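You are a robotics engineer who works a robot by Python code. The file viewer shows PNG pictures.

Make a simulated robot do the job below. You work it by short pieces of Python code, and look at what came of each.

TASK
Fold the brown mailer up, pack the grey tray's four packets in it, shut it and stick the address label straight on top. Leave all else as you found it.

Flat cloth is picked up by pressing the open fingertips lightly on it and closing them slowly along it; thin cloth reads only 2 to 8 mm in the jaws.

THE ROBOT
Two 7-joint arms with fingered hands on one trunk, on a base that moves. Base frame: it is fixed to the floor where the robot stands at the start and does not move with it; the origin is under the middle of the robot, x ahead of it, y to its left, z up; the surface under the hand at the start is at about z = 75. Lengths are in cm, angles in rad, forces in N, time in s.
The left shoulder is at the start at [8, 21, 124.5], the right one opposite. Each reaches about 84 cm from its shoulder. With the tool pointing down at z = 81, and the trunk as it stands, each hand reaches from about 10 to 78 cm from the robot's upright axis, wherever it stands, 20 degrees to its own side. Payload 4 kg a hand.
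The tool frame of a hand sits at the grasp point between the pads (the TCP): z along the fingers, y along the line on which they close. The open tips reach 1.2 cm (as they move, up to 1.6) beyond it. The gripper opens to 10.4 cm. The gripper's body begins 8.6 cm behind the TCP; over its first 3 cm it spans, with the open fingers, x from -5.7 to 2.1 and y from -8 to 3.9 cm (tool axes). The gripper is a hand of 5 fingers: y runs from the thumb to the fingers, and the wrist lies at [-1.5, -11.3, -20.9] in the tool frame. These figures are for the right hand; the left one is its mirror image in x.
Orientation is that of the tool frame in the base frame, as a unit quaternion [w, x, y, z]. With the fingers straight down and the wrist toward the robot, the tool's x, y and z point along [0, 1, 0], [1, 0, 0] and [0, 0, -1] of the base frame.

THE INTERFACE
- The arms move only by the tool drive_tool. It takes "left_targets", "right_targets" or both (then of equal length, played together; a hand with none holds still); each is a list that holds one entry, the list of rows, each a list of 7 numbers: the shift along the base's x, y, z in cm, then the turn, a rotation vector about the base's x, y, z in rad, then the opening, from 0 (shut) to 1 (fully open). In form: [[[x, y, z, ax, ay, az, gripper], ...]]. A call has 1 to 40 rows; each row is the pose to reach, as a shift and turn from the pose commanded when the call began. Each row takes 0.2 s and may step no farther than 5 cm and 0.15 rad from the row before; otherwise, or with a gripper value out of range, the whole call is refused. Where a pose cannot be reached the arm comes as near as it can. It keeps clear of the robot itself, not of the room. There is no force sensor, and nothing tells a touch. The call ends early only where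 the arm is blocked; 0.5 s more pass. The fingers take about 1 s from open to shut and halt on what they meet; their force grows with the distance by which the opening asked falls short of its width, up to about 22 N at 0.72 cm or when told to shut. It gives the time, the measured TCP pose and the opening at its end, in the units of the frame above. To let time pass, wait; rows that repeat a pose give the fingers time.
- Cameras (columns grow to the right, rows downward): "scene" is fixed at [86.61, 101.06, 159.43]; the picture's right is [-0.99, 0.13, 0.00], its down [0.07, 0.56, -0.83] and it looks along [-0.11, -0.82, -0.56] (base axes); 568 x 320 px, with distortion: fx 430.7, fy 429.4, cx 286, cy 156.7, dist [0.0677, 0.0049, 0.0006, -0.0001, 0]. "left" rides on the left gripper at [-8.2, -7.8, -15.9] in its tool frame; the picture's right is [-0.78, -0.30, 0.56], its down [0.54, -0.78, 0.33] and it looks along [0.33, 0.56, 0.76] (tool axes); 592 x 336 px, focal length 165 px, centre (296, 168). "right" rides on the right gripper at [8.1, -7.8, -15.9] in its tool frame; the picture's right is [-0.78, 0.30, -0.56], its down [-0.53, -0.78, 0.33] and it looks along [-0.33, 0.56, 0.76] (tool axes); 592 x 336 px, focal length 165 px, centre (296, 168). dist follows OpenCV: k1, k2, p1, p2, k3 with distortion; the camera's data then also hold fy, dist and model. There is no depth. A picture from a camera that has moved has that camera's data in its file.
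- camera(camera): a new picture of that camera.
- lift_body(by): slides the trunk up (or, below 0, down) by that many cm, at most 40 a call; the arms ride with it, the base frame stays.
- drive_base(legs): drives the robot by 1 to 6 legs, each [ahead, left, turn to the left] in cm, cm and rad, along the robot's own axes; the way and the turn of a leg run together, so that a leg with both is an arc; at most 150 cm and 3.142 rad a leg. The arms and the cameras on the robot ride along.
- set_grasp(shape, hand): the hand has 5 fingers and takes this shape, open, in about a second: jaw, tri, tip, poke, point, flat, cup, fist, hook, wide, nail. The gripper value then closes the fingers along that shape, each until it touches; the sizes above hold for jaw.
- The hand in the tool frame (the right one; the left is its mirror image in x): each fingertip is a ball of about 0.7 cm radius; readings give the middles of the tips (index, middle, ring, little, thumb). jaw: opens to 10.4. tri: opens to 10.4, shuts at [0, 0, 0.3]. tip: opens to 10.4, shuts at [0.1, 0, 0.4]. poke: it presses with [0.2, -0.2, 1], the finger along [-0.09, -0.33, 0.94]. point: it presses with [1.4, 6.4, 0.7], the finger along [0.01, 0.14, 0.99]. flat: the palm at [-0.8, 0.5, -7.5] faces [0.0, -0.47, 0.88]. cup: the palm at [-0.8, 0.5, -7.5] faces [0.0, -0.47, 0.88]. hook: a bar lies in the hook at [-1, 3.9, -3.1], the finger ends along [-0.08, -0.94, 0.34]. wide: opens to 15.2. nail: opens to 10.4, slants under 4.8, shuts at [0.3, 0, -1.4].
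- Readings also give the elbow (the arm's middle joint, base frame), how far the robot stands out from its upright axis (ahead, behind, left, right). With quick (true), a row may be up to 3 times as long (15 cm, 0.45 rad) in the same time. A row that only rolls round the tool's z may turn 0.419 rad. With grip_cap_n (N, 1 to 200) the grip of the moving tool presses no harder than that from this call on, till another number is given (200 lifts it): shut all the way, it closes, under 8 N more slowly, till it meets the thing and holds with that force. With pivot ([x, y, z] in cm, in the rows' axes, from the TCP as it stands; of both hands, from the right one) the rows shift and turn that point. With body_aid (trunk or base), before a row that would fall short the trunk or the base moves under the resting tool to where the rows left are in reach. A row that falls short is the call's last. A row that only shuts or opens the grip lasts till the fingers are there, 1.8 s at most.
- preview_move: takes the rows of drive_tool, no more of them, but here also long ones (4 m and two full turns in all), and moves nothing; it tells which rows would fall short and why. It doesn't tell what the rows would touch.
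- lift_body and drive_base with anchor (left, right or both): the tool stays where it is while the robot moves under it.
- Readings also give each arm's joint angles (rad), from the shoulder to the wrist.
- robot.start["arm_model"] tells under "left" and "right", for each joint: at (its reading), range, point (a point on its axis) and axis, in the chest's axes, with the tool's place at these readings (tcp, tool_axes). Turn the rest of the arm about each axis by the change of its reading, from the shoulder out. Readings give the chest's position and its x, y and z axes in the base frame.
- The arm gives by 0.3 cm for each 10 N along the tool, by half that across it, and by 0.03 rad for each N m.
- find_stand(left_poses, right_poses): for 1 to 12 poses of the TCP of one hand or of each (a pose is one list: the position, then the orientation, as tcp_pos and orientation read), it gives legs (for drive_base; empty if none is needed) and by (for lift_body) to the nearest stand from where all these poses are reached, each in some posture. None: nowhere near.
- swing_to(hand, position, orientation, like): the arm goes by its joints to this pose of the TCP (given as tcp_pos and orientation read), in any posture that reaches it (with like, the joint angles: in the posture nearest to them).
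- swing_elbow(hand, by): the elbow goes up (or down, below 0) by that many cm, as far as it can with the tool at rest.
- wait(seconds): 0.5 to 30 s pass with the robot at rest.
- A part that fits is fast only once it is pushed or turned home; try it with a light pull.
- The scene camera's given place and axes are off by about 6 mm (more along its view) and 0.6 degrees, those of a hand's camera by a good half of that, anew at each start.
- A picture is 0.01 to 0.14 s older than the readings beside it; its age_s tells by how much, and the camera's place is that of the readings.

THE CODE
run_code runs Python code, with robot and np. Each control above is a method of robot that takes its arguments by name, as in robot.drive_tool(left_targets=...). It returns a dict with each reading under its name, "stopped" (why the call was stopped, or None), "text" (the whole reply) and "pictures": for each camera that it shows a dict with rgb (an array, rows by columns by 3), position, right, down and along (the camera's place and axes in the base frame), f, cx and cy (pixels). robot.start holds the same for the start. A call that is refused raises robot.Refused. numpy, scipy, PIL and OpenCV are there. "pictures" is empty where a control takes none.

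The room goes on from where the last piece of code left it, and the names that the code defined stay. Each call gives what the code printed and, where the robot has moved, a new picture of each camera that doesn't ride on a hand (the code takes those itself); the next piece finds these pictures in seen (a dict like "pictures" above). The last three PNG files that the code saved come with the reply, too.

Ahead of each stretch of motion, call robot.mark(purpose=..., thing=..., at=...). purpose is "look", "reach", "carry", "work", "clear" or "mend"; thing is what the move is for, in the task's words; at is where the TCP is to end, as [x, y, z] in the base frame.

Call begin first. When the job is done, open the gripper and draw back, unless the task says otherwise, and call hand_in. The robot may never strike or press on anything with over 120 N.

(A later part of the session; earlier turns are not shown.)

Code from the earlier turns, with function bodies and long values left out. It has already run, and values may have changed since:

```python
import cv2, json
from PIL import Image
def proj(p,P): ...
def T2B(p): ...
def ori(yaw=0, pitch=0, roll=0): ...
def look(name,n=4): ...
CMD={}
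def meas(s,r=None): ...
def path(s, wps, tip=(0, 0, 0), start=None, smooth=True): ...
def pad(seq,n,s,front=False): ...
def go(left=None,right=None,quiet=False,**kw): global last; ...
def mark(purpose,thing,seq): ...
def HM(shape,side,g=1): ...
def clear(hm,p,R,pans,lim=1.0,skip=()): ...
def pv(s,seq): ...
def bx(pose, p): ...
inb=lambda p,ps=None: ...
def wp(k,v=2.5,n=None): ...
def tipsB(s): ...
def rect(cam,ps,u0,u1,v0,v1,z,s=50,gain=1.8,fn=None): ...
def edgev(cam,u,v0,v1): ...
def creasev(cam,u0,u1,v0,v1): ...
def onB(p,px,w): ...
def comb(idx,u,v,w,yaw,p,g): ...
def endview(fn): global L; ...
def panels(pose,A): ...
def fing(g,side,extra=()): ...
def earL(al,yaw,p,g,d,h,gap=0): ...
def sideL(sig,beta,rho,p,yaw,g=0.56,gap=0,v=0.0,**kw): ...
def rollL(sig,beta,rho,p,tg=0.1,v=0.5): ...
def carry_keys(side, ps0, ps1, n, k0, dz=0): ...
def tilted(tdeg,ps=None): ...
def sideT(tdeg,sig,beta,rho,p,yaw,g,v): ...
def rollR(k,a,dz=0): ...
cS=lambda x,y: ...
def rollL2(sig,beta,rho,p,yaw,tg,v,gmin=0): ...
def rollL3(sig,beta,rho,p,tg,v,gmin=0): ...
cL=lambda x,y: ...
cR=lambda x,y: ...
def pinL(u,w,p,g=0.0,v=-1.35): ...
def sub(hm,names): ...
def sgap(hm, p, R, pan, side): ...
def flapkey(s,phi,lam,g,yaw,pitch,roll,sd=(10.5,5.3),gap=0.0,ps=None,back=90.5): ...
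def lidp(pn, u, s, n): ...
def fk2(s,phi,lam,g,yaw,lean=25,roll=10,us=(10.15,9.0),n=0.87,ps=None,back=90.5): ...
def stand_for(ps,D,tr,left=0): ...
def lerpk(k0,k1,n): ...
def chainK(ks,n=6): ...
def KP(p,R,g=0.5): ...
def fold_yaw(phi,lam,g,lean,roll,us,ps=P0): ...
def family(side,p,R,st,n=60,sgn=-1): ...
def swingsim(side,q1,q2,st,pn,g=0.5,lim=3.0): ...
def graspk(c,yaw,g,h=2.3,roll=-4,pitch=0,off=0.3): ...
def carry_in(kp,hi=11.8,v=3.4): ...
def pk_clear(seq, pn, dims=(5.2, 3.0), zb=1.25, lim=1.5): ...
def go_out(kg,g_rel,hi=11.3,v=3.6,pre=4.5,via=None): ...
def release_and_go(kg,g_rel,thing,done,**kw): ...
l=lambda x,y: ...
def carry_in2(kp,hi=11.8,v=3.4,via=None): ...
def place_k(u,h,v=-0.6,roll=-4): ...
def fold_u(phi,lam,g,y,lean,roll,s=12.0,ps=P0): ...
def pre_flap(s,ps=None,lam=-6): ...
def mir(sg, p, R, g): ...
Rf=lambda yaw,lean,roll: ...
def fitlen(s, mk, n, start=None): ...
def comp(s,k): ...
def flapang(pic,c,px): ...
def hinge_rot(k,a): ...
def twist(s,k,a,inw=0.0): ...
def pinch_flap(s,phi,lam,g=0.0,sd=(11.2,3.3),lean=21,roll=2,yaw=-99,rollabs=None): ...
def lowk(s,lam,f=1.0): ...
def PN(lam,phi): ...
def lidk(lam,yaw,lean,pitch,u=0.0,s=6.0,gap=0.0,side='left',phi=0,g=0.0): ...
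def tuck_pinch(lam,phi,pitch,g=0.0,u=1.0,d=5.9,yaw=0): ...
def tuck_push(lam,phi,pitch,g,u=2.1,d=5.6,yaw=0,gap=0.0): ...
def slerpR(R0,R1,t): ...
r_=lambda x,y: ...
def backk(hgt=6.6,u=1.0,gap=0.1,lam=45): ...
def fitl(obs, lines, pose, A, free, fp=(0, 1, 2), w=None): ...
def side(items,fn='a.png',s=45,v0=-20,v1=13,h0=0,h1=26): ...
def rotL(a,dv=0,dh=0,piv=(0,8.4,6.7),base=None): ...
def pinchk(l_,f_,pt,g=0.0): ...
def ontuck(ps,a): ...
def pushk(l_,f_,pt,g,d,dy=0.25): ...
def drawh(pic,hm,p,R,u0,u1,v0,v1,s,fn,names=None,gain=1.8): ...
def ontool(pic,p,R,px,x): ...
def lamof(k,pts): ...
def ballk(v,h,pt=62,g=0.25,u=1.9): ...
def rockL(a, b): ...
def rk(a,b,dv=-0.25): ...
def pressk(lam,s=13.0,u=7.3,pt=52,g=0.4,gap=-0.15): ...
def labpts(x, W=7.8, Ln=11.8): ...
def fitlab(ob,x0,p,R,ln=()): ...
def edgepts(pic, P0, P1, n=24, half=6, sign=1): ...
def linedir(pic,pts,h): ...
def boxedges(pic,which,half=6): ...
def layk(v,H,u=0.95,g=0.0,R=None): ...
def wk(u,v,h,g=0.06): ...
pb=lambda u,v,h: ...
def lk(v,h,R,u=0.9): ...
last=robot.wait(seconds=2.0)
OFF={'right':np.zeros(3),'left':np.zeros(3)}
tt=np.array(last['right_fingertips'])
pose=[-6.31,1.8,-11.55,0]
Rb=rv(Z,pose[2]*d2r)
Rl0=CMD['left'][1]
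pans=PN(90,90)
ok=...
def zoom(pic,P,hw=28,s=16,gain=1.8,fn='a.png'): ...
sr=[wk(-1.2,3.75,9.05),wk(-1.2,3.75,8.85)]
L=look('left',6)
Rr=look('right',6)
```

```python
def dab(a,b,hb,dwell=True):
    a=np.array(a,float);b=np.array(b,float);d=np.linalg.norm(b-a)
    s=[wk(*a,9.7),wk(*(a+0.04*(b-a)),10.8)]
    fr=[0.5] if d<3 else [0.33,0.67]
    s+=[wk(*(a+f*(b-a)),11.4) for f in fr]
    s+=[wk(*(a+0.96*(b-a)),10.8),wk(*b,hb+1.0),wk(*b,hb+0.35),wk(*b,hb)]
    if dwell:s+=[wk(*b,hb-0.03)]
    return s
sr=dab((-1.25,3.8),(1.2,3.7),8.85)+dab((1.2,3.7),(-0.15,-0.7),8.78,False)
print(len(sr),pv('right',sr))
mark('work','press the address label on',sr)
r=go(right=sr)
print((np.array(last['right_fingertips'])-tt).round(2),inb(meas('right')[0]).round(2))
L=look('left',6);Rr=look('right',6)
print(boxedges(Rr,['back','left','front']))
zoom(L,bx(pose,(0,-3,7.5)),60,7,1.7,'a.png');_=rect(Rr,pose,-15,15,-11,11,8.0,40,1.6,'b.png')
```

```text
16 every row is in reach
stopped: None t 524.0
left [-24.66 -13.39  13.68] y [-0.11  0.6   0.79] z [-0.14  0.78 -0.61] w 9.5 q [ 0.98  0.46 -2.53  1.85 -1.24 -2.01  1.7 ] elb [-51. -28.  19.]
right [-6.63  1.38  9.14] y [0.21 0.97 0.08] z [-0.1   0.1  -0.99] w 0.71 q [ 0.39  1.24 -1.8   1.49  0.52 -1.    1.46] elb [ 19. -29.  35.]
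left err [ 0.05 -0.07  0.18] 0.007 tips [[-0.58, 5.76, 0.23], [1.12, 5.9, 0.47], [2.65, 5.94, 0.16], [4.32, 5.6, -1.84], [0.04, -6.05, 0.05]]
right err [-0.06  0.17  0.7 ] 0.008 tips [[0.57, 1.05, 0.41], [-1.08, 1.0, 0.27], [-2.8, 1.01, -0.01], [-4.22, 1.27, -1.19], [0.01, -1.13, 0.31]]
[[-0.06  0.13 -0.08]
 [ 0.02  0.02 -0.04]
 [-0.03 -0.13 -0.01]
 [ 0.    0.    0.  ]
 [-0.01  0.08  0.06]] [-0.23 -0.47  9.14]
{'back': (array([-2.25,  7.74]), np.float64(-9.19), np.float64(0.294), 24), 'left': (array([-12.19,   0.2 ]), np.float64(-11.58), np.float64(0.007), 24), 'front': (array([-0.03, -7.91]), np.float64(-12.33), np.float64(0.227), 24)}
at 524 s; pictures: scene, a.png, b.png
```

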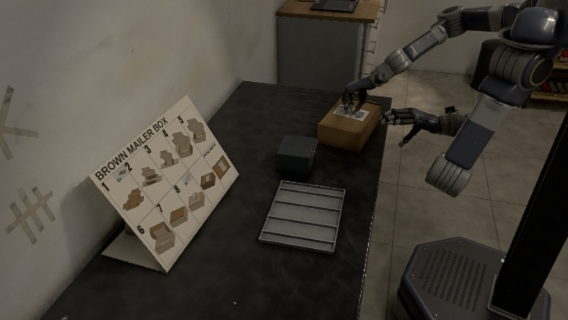

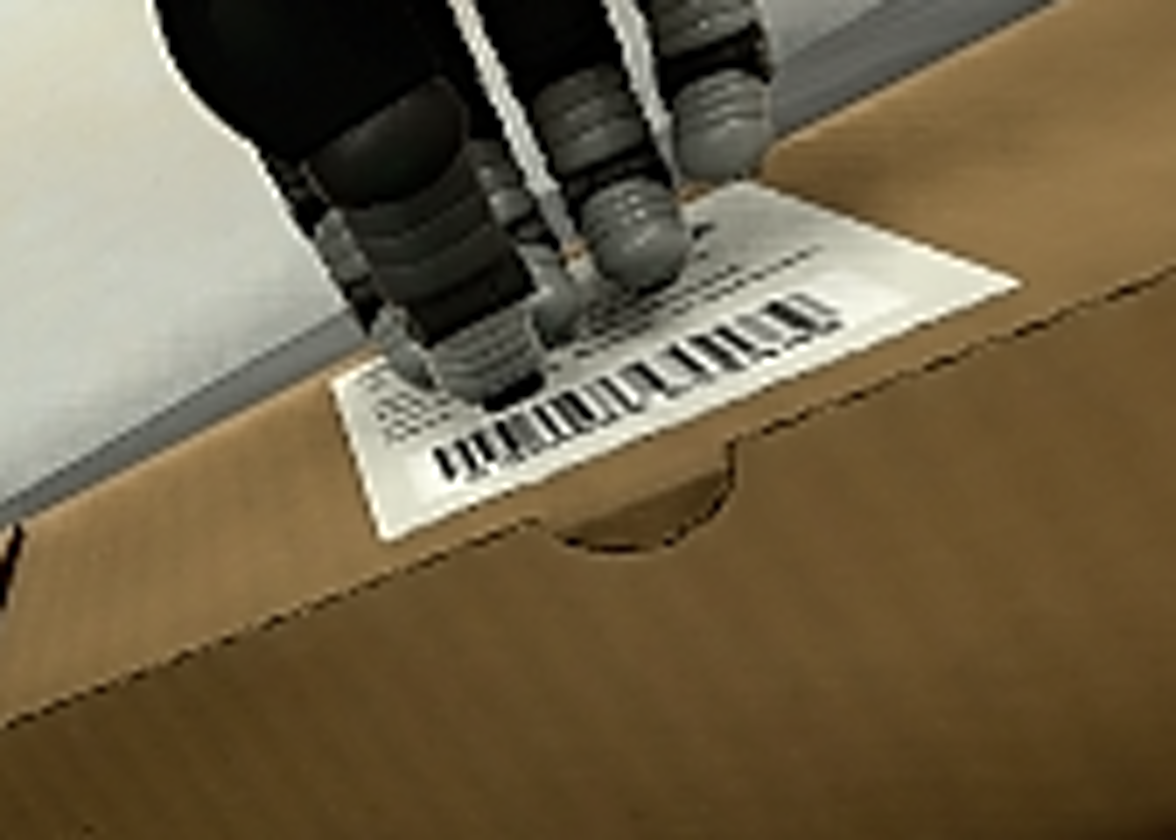

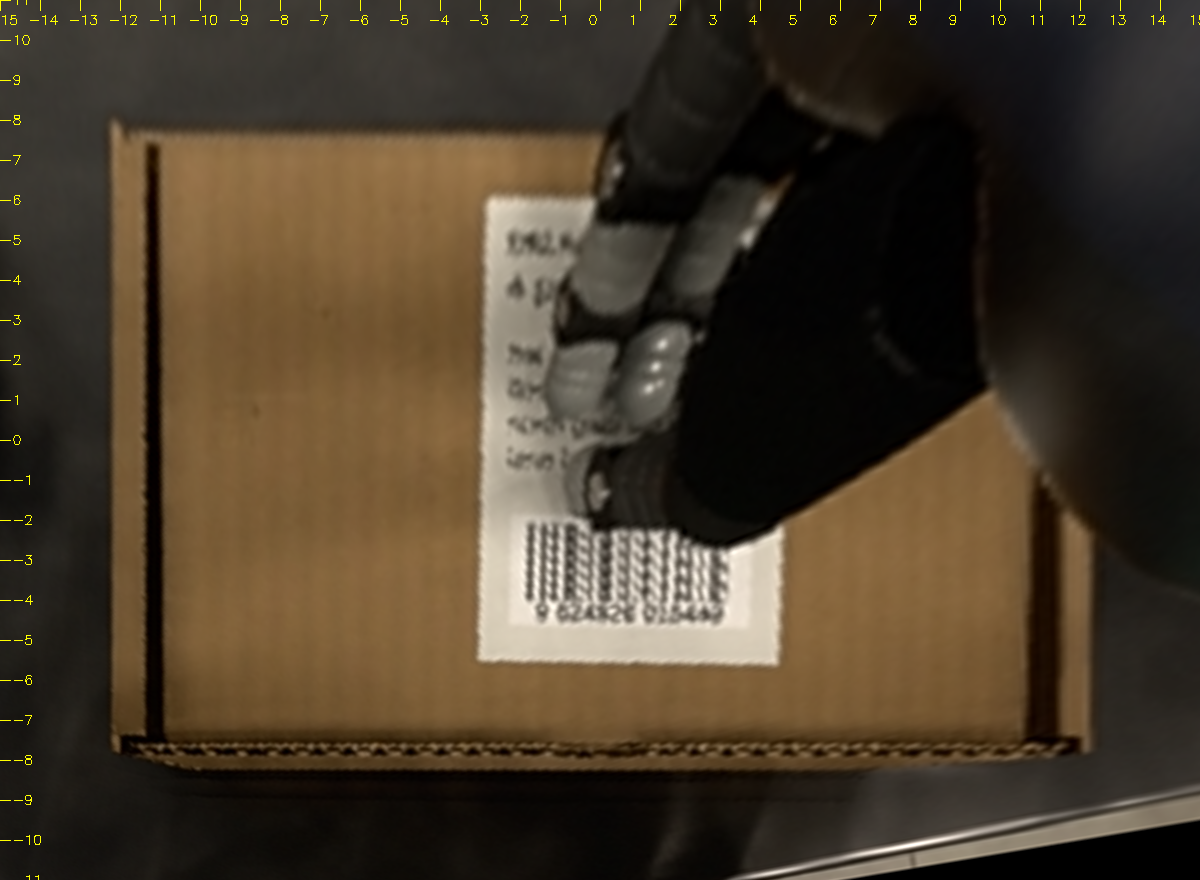

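```python
sr=dab((-0.15,-0.6),(-1.5,-3.8),8.72)+dab((-1.5,-3.8),(0.9,-5.2),8.7,False)
print(len(sr),pv('right',sr))
mark('work','press the address label on',sr)
r=go(right=sr)
print((np.array(last['right_fingertips'])-tt).round(2),inb(meas('right')[0]).round(2))
L=look('left',6);Rr=look('right',6)
print(boxedges(Rr,['back','left','front']))
zoom(L,bx(pose,(0,-3,7.5)),60,7,1.7,'a.png');_=rect(Rr,pose,-15,15,-11,11,8.0,40,1.6,'b.png')
```

```text
16 every row is in reach
stopped: None t 530.0
left [-24.69 -13.37  13.68] y [-0.11  0.6   0.79] z [-0.14  0.78 -0.61] w 9.5 q [ 0.98  0.46 -2.53  1.85 -1.24 -2.01  1.7 ] elb [-51. -28.  19.]
right [-6.47 -3.24  8.96] y [0.21 0.97 0.08] z [-0.1   0.1  -0.99] w 0.72 q [ 0.48  1.21 -1.86  1.67  0.43 -1.08  1.54] elb [ 21. -30.  35.]
left err [ 0.02 -0.05  0.18] 0.007 tips [[-0.58, 5.76, 0.23], [1.12, 5.9, 0.47], [2.65, 5.94, 0.16], [4.32, 5.6, -1.84], [0.04, -6.05, 0.05]]
right err [-0.03  0.16  0.6 ] 0.011 tips [[0.57, 1.05, 0.41], [-1.08, 1.0, 0.27], [-2.8, 1.01, -0.01], [-4.22, 1.27, -1.19], [0.01, -1.13, 0.31]]
[[-0.06  0.13 -0.08]
 [ 0.02  0.02 -0.04]
 [-0.03 -0.13 -0.01]
 [ 0.    0.    0.  ]
 [-0.01  0.08  0.06]] [ 0.85 -4.97  8.96]
{'back': (array([-2.13,  7.54]), np.float64(-10.36), np.float64(0.147), 24), 'left': (array([-12.22,   0.21]), np.float64(-11.57), np.float64(0.003), 24), 'front': (array([ 0.02, -7.81]), np.float64(-11.57), np.float64(0.022), 24)}
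at 531 s; pictures: scene, a.png, b.png
```

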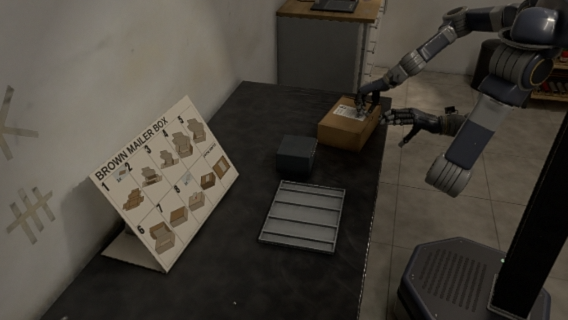

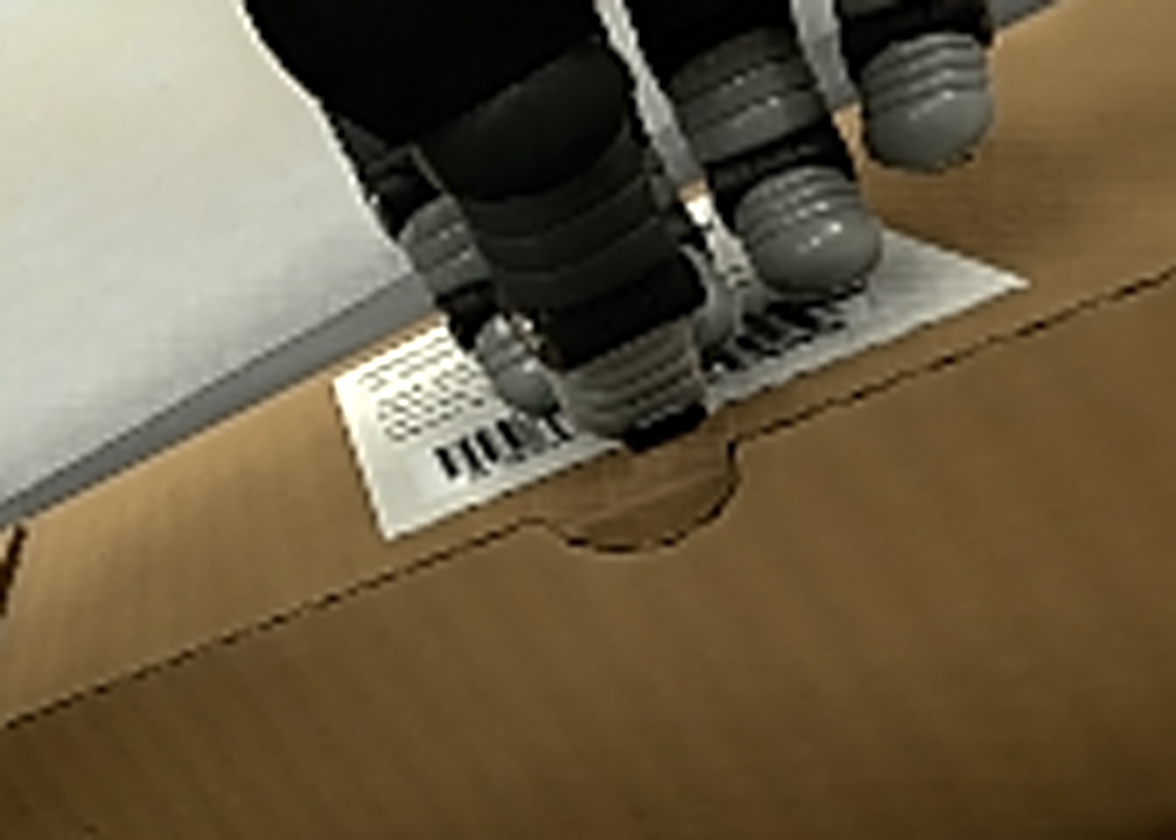

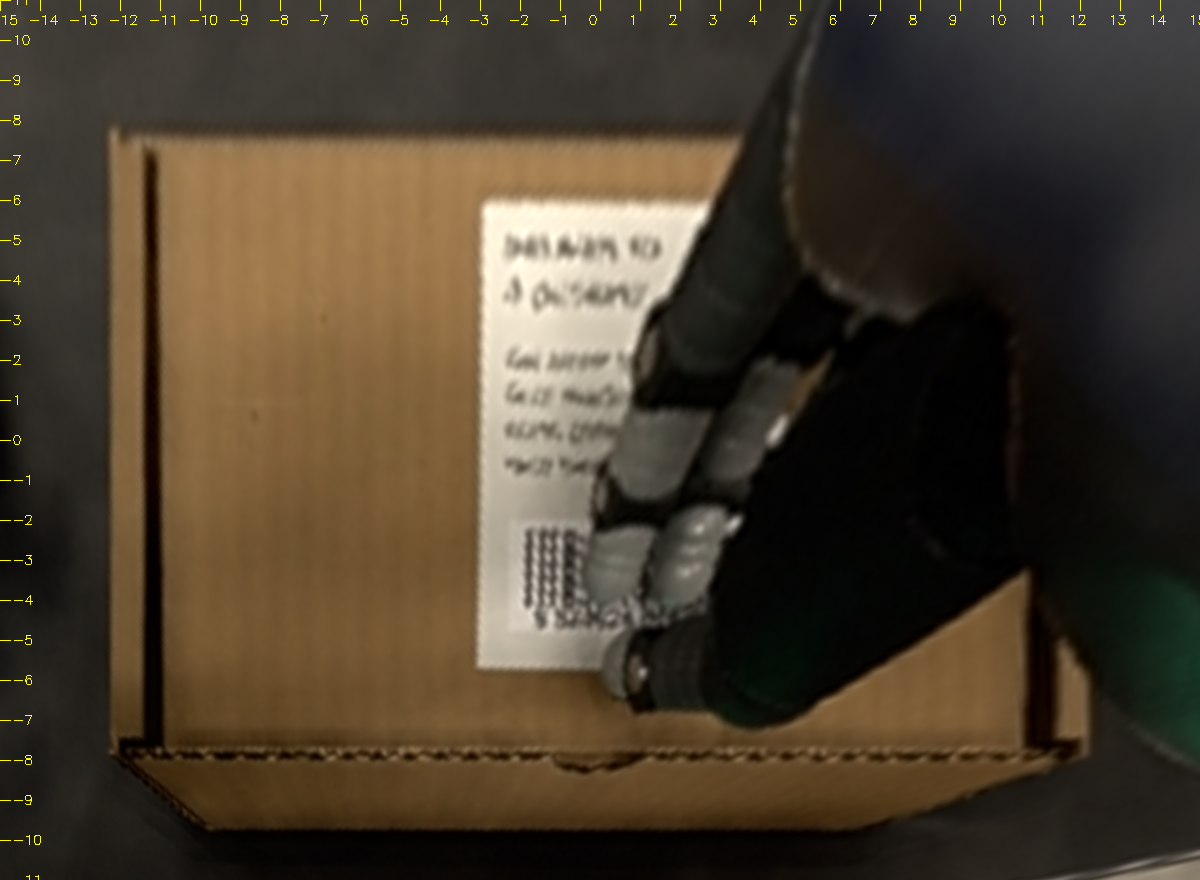

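```python
sr=path('right',[wp(wk(0.9,-5.2,11.5),1.2),wp(wk(5,-3.5,16.5,0.4),2.8),wp(wk(14,0,21,1.0),3.2)])
t=pv('right',sr);print(len(sr),t)
if t.startswith('every'):
    mark('clear','the labelled mailer',sr)
    r=go(right=sr)
    L=look('left',6);Rr=look('right',6);S=look('scene')
    print(boxedges(Rr,['back','left','right','front']))
    zoom(L,bx(pose,(0,-3,6)),100,4,1.7,'a.png');_=rect(Rr,pose,-15,15,-11,11,8.0,40,1.6,'b.png')
    Image.fromarray(np.clip(cv2.resize(S['rgb'].astype(np.float32),None,fx=2.5,fy=2.5,interpolation=cv2.INTER_CUBIC)*1.3,0,255).astype(np.uint8)).save('c.png')
```

```text
9 every row is in reach
stopped: None t 535.5
left [-24.7  -13.22  13.57] y [-0.11  0.61  0.79] z [-0.14  0.78 -0.62] w 9.5 q [ 0.98  0.46 -2.53  1.85 -1.24 -2.01  1.7 ] elb [-51. -28.  19.]
right [ 7.52 -0.95 20.66] y [0.21 0.98 0.07] z [-0.11  0.09 -0.99] w 9.8 q [ 0.82  1.51 -1.68  1.69  0.96 -0.94  1.07] elb [ 28. -38.  44.]
left err [0.01 0.1  0.07] 0.007 tips [[-0.58, 5.76, 0.23], [1.12, 5.9, 0.47], [2.65, 5.94, 0.16], [4.32, 5.6, -1.84], [0.04, -6.05, 0.05]]
right err [ 0.09 -0.02  0.  ] 0.003 tips [[0.59, 5.38, 0.35], [-1.08, 5.95, 0.4], [-2.82, 5.88, -0.03], [-4.15, 5.33, -1.67], [0.02, -5.89, 0.2]]
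{'back': (array([-1.48,  7.51]), np.float64(-11.47), np.float64(0.018), 24), 'left': (array([-12.31,   0.4 ]), np.float64(-11.38), np.float64(0.008), 24), 'right': (array([12.21, -1.8 ]), np.float64(-11.43), np.float64(0.009), 24), 'front': (array([ 0.12, -8.03]), np.float64(-11.61), np.float64(0.091), 24)}
at 536 s; pictures: scene, a.png, b.png, c.png
```

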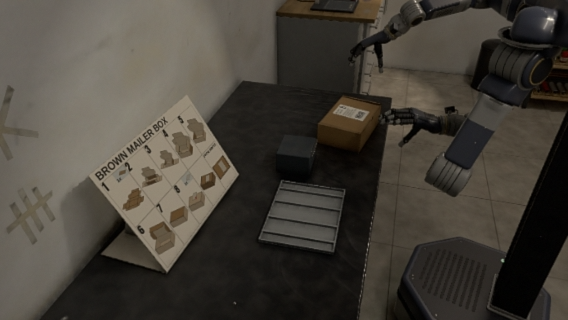

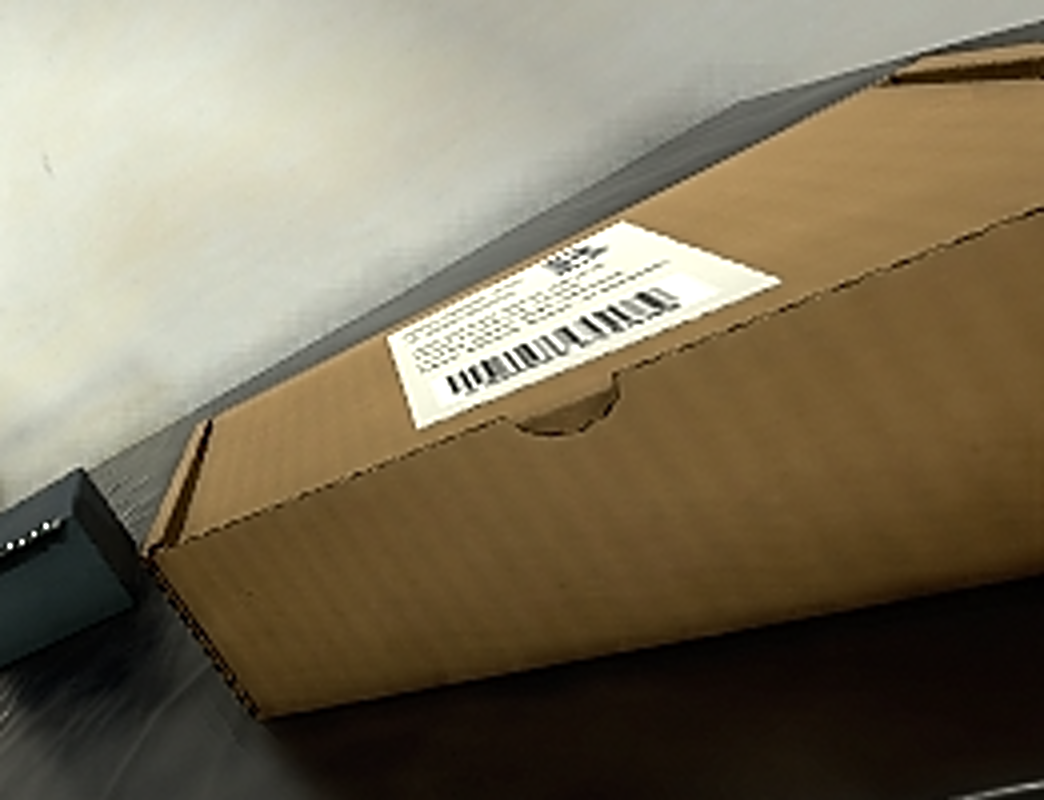

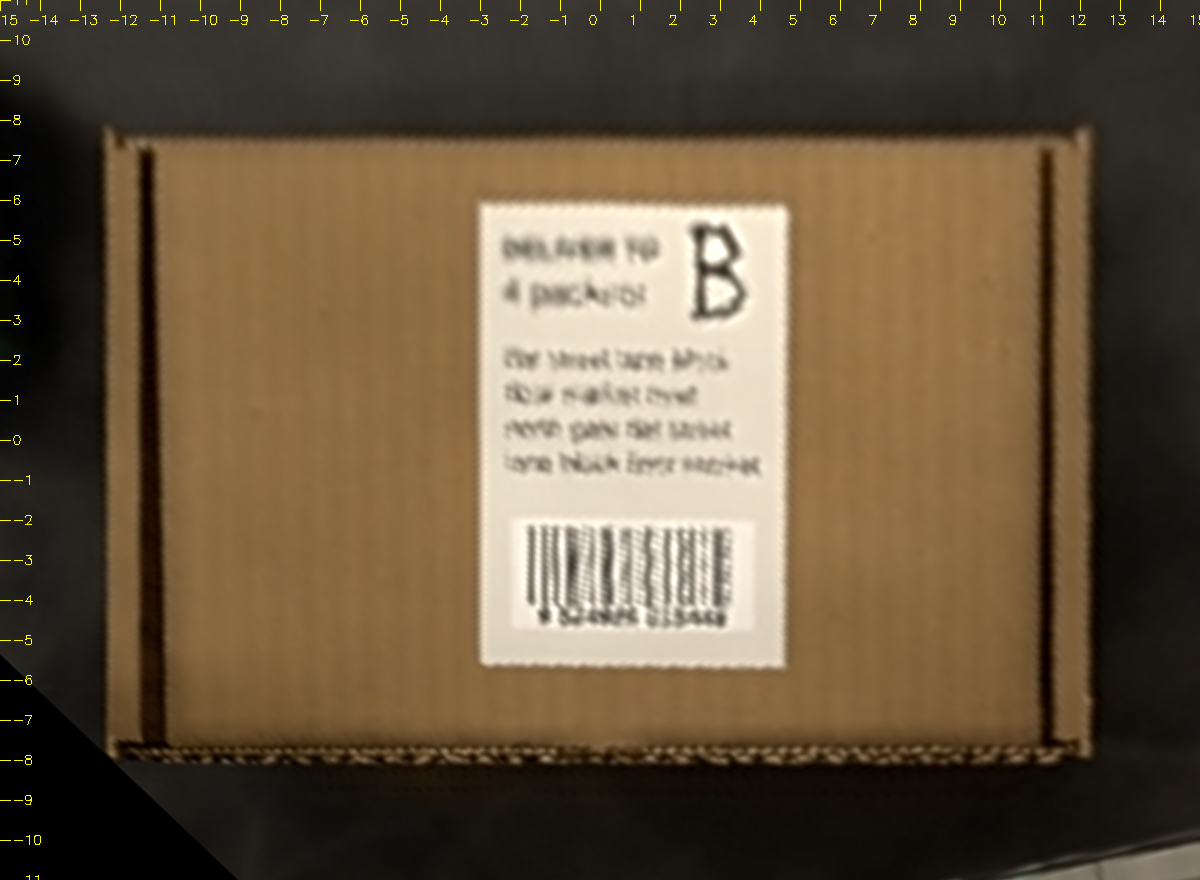

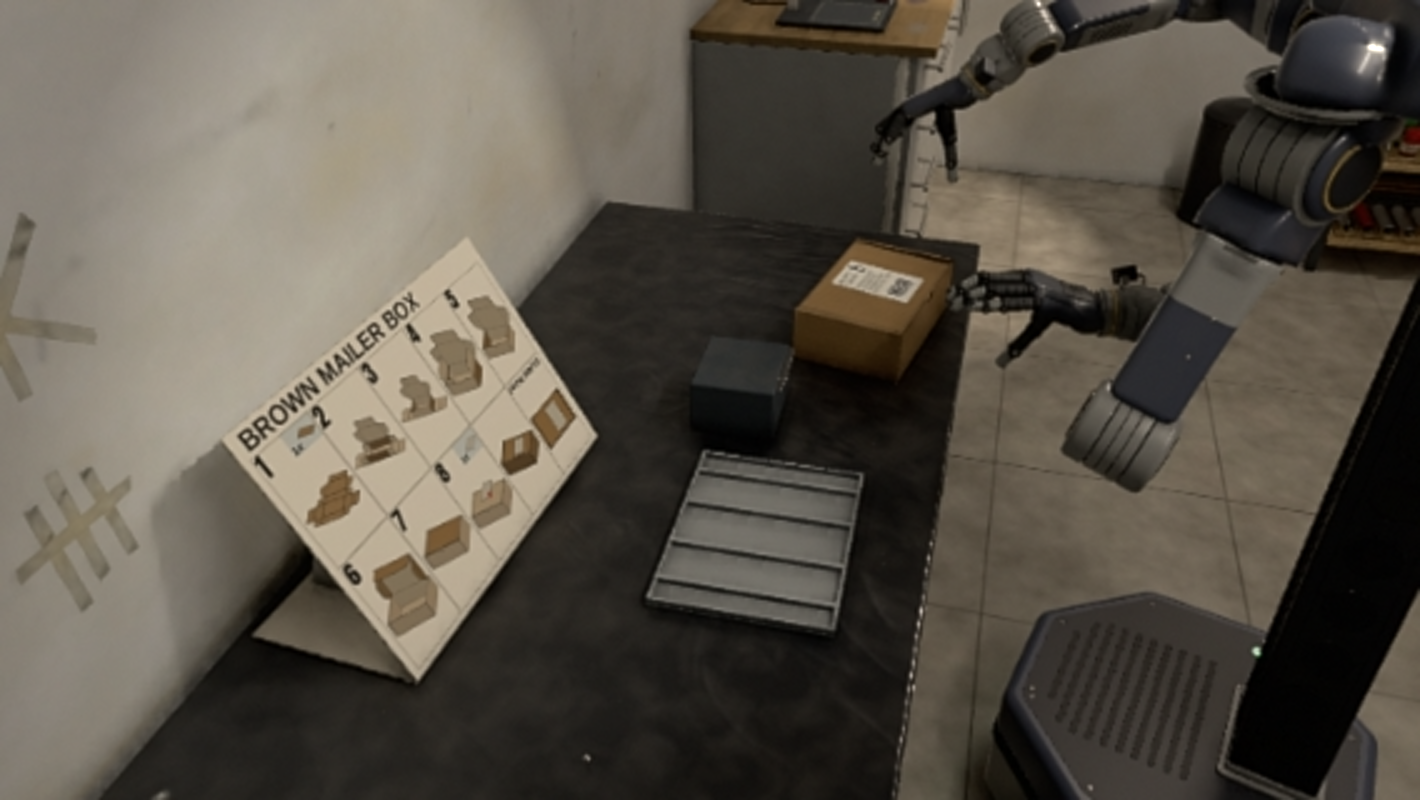

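```python
s0=robot.start['pictures']['scene']['rgb'].astype(np.float32);s1=S['rgb'].astype(np.float32)
up=lambda a:np.clip(cv2.resize(a,None,fx=2,fy=2,interpolation=cv2.INTER_CUBIC)*1.4,0,255).astype(np.uint8)
Image.fromarray(np.vstack([up(s0),up(s1)])).save('a.png')
Image.fromarray(up(np.abs(s0-s1)*3)).save('b.png')
im=rect(Rr,pose,-15,15,-11,11,7.9,40,1.0).mean(2);m=(im>0.5*(im[440,620]+im[440,300])).astype(np.uint8)
c=max(cv2.findContours(m,cv2.RETR_EXTERNAL,cv2.CHAIN_APPROX_NONE)[0],key=cv2.contourArea);(cx,cy),(w,h),a=cv2.minAreaRect(c)
print('label centre',round(cx/40-15,2),round(11-cy/40,2),'size',round(w/40,2),round(h/40,2),'angle',round((a+45)%90-45,2))
for s in ['left','right']:
    p,R=meas(s);print(s,clear(HM('jaw',s,1),p,R,pans,8.0),tipsB(s).tolist())
```

```text
label centre 0.77 0.17 size 7.75 11.63 angle 0.57
left [] [[-15.86, -14.72, 17.96], [-17.54, -15.09, 17.92], [-18.88, -15.86, 18.14], [-19.78, -18.14, 19.1], [-13.68, -21.85, 8.78]]
right [] [[13.53, 5.47, 20.77], [15.19, 6.04, 20.56], [16.97, 5.93, 20.76], [18.48, 5.26, 22.18], [14.0, -5.78, 20.05]]
at 536 s; pictures: a.png, b.png
```

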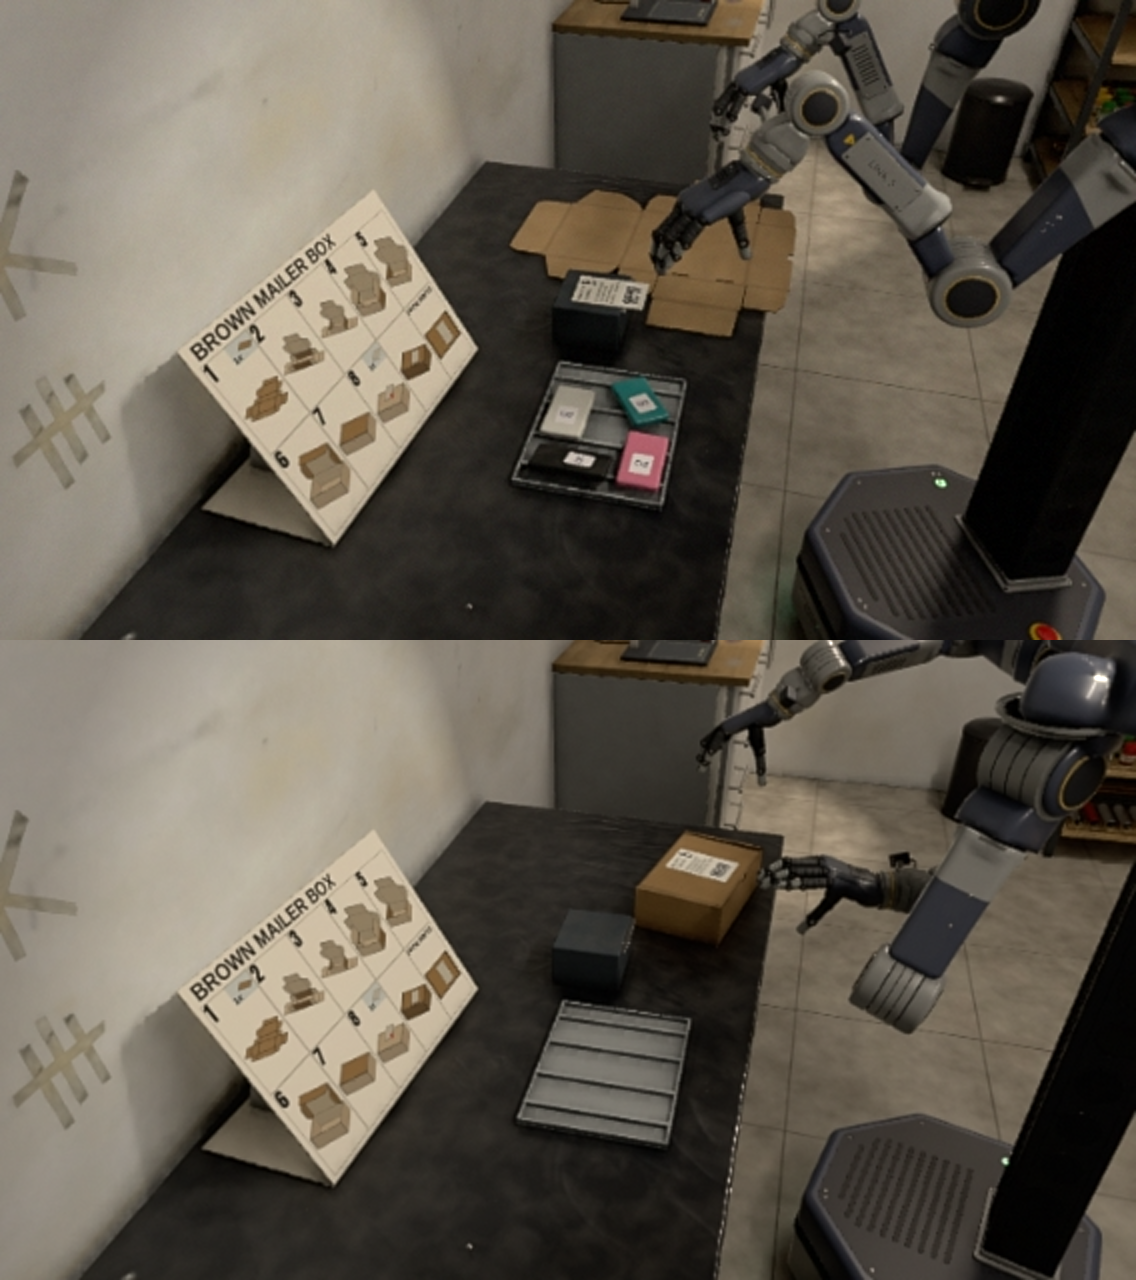

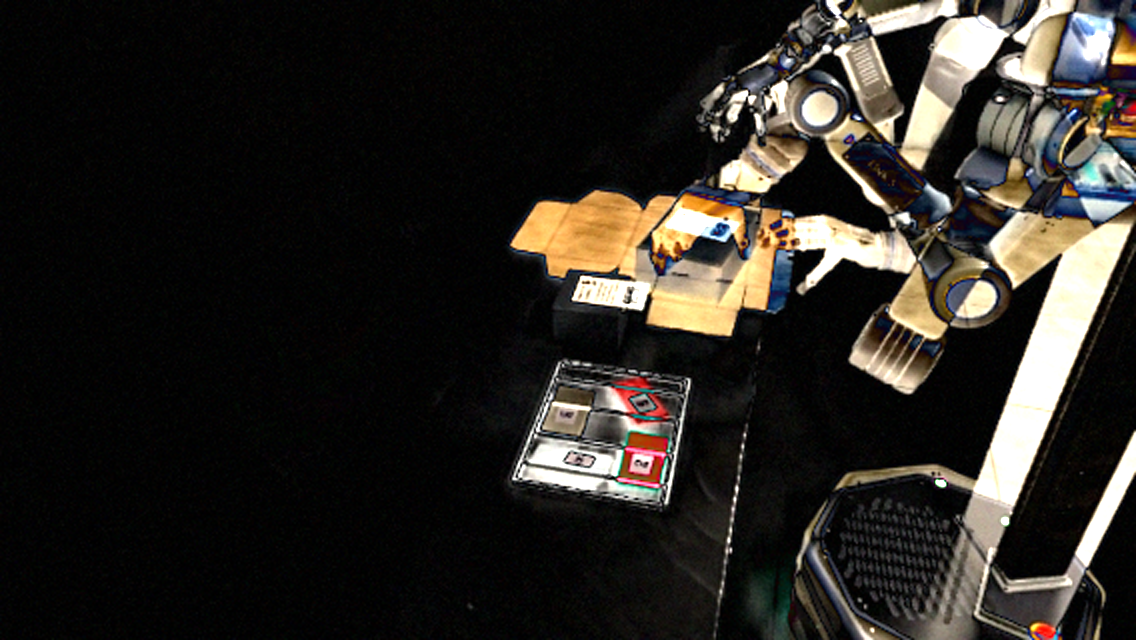

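Request:
hand_in()

```text
Handed in.
```

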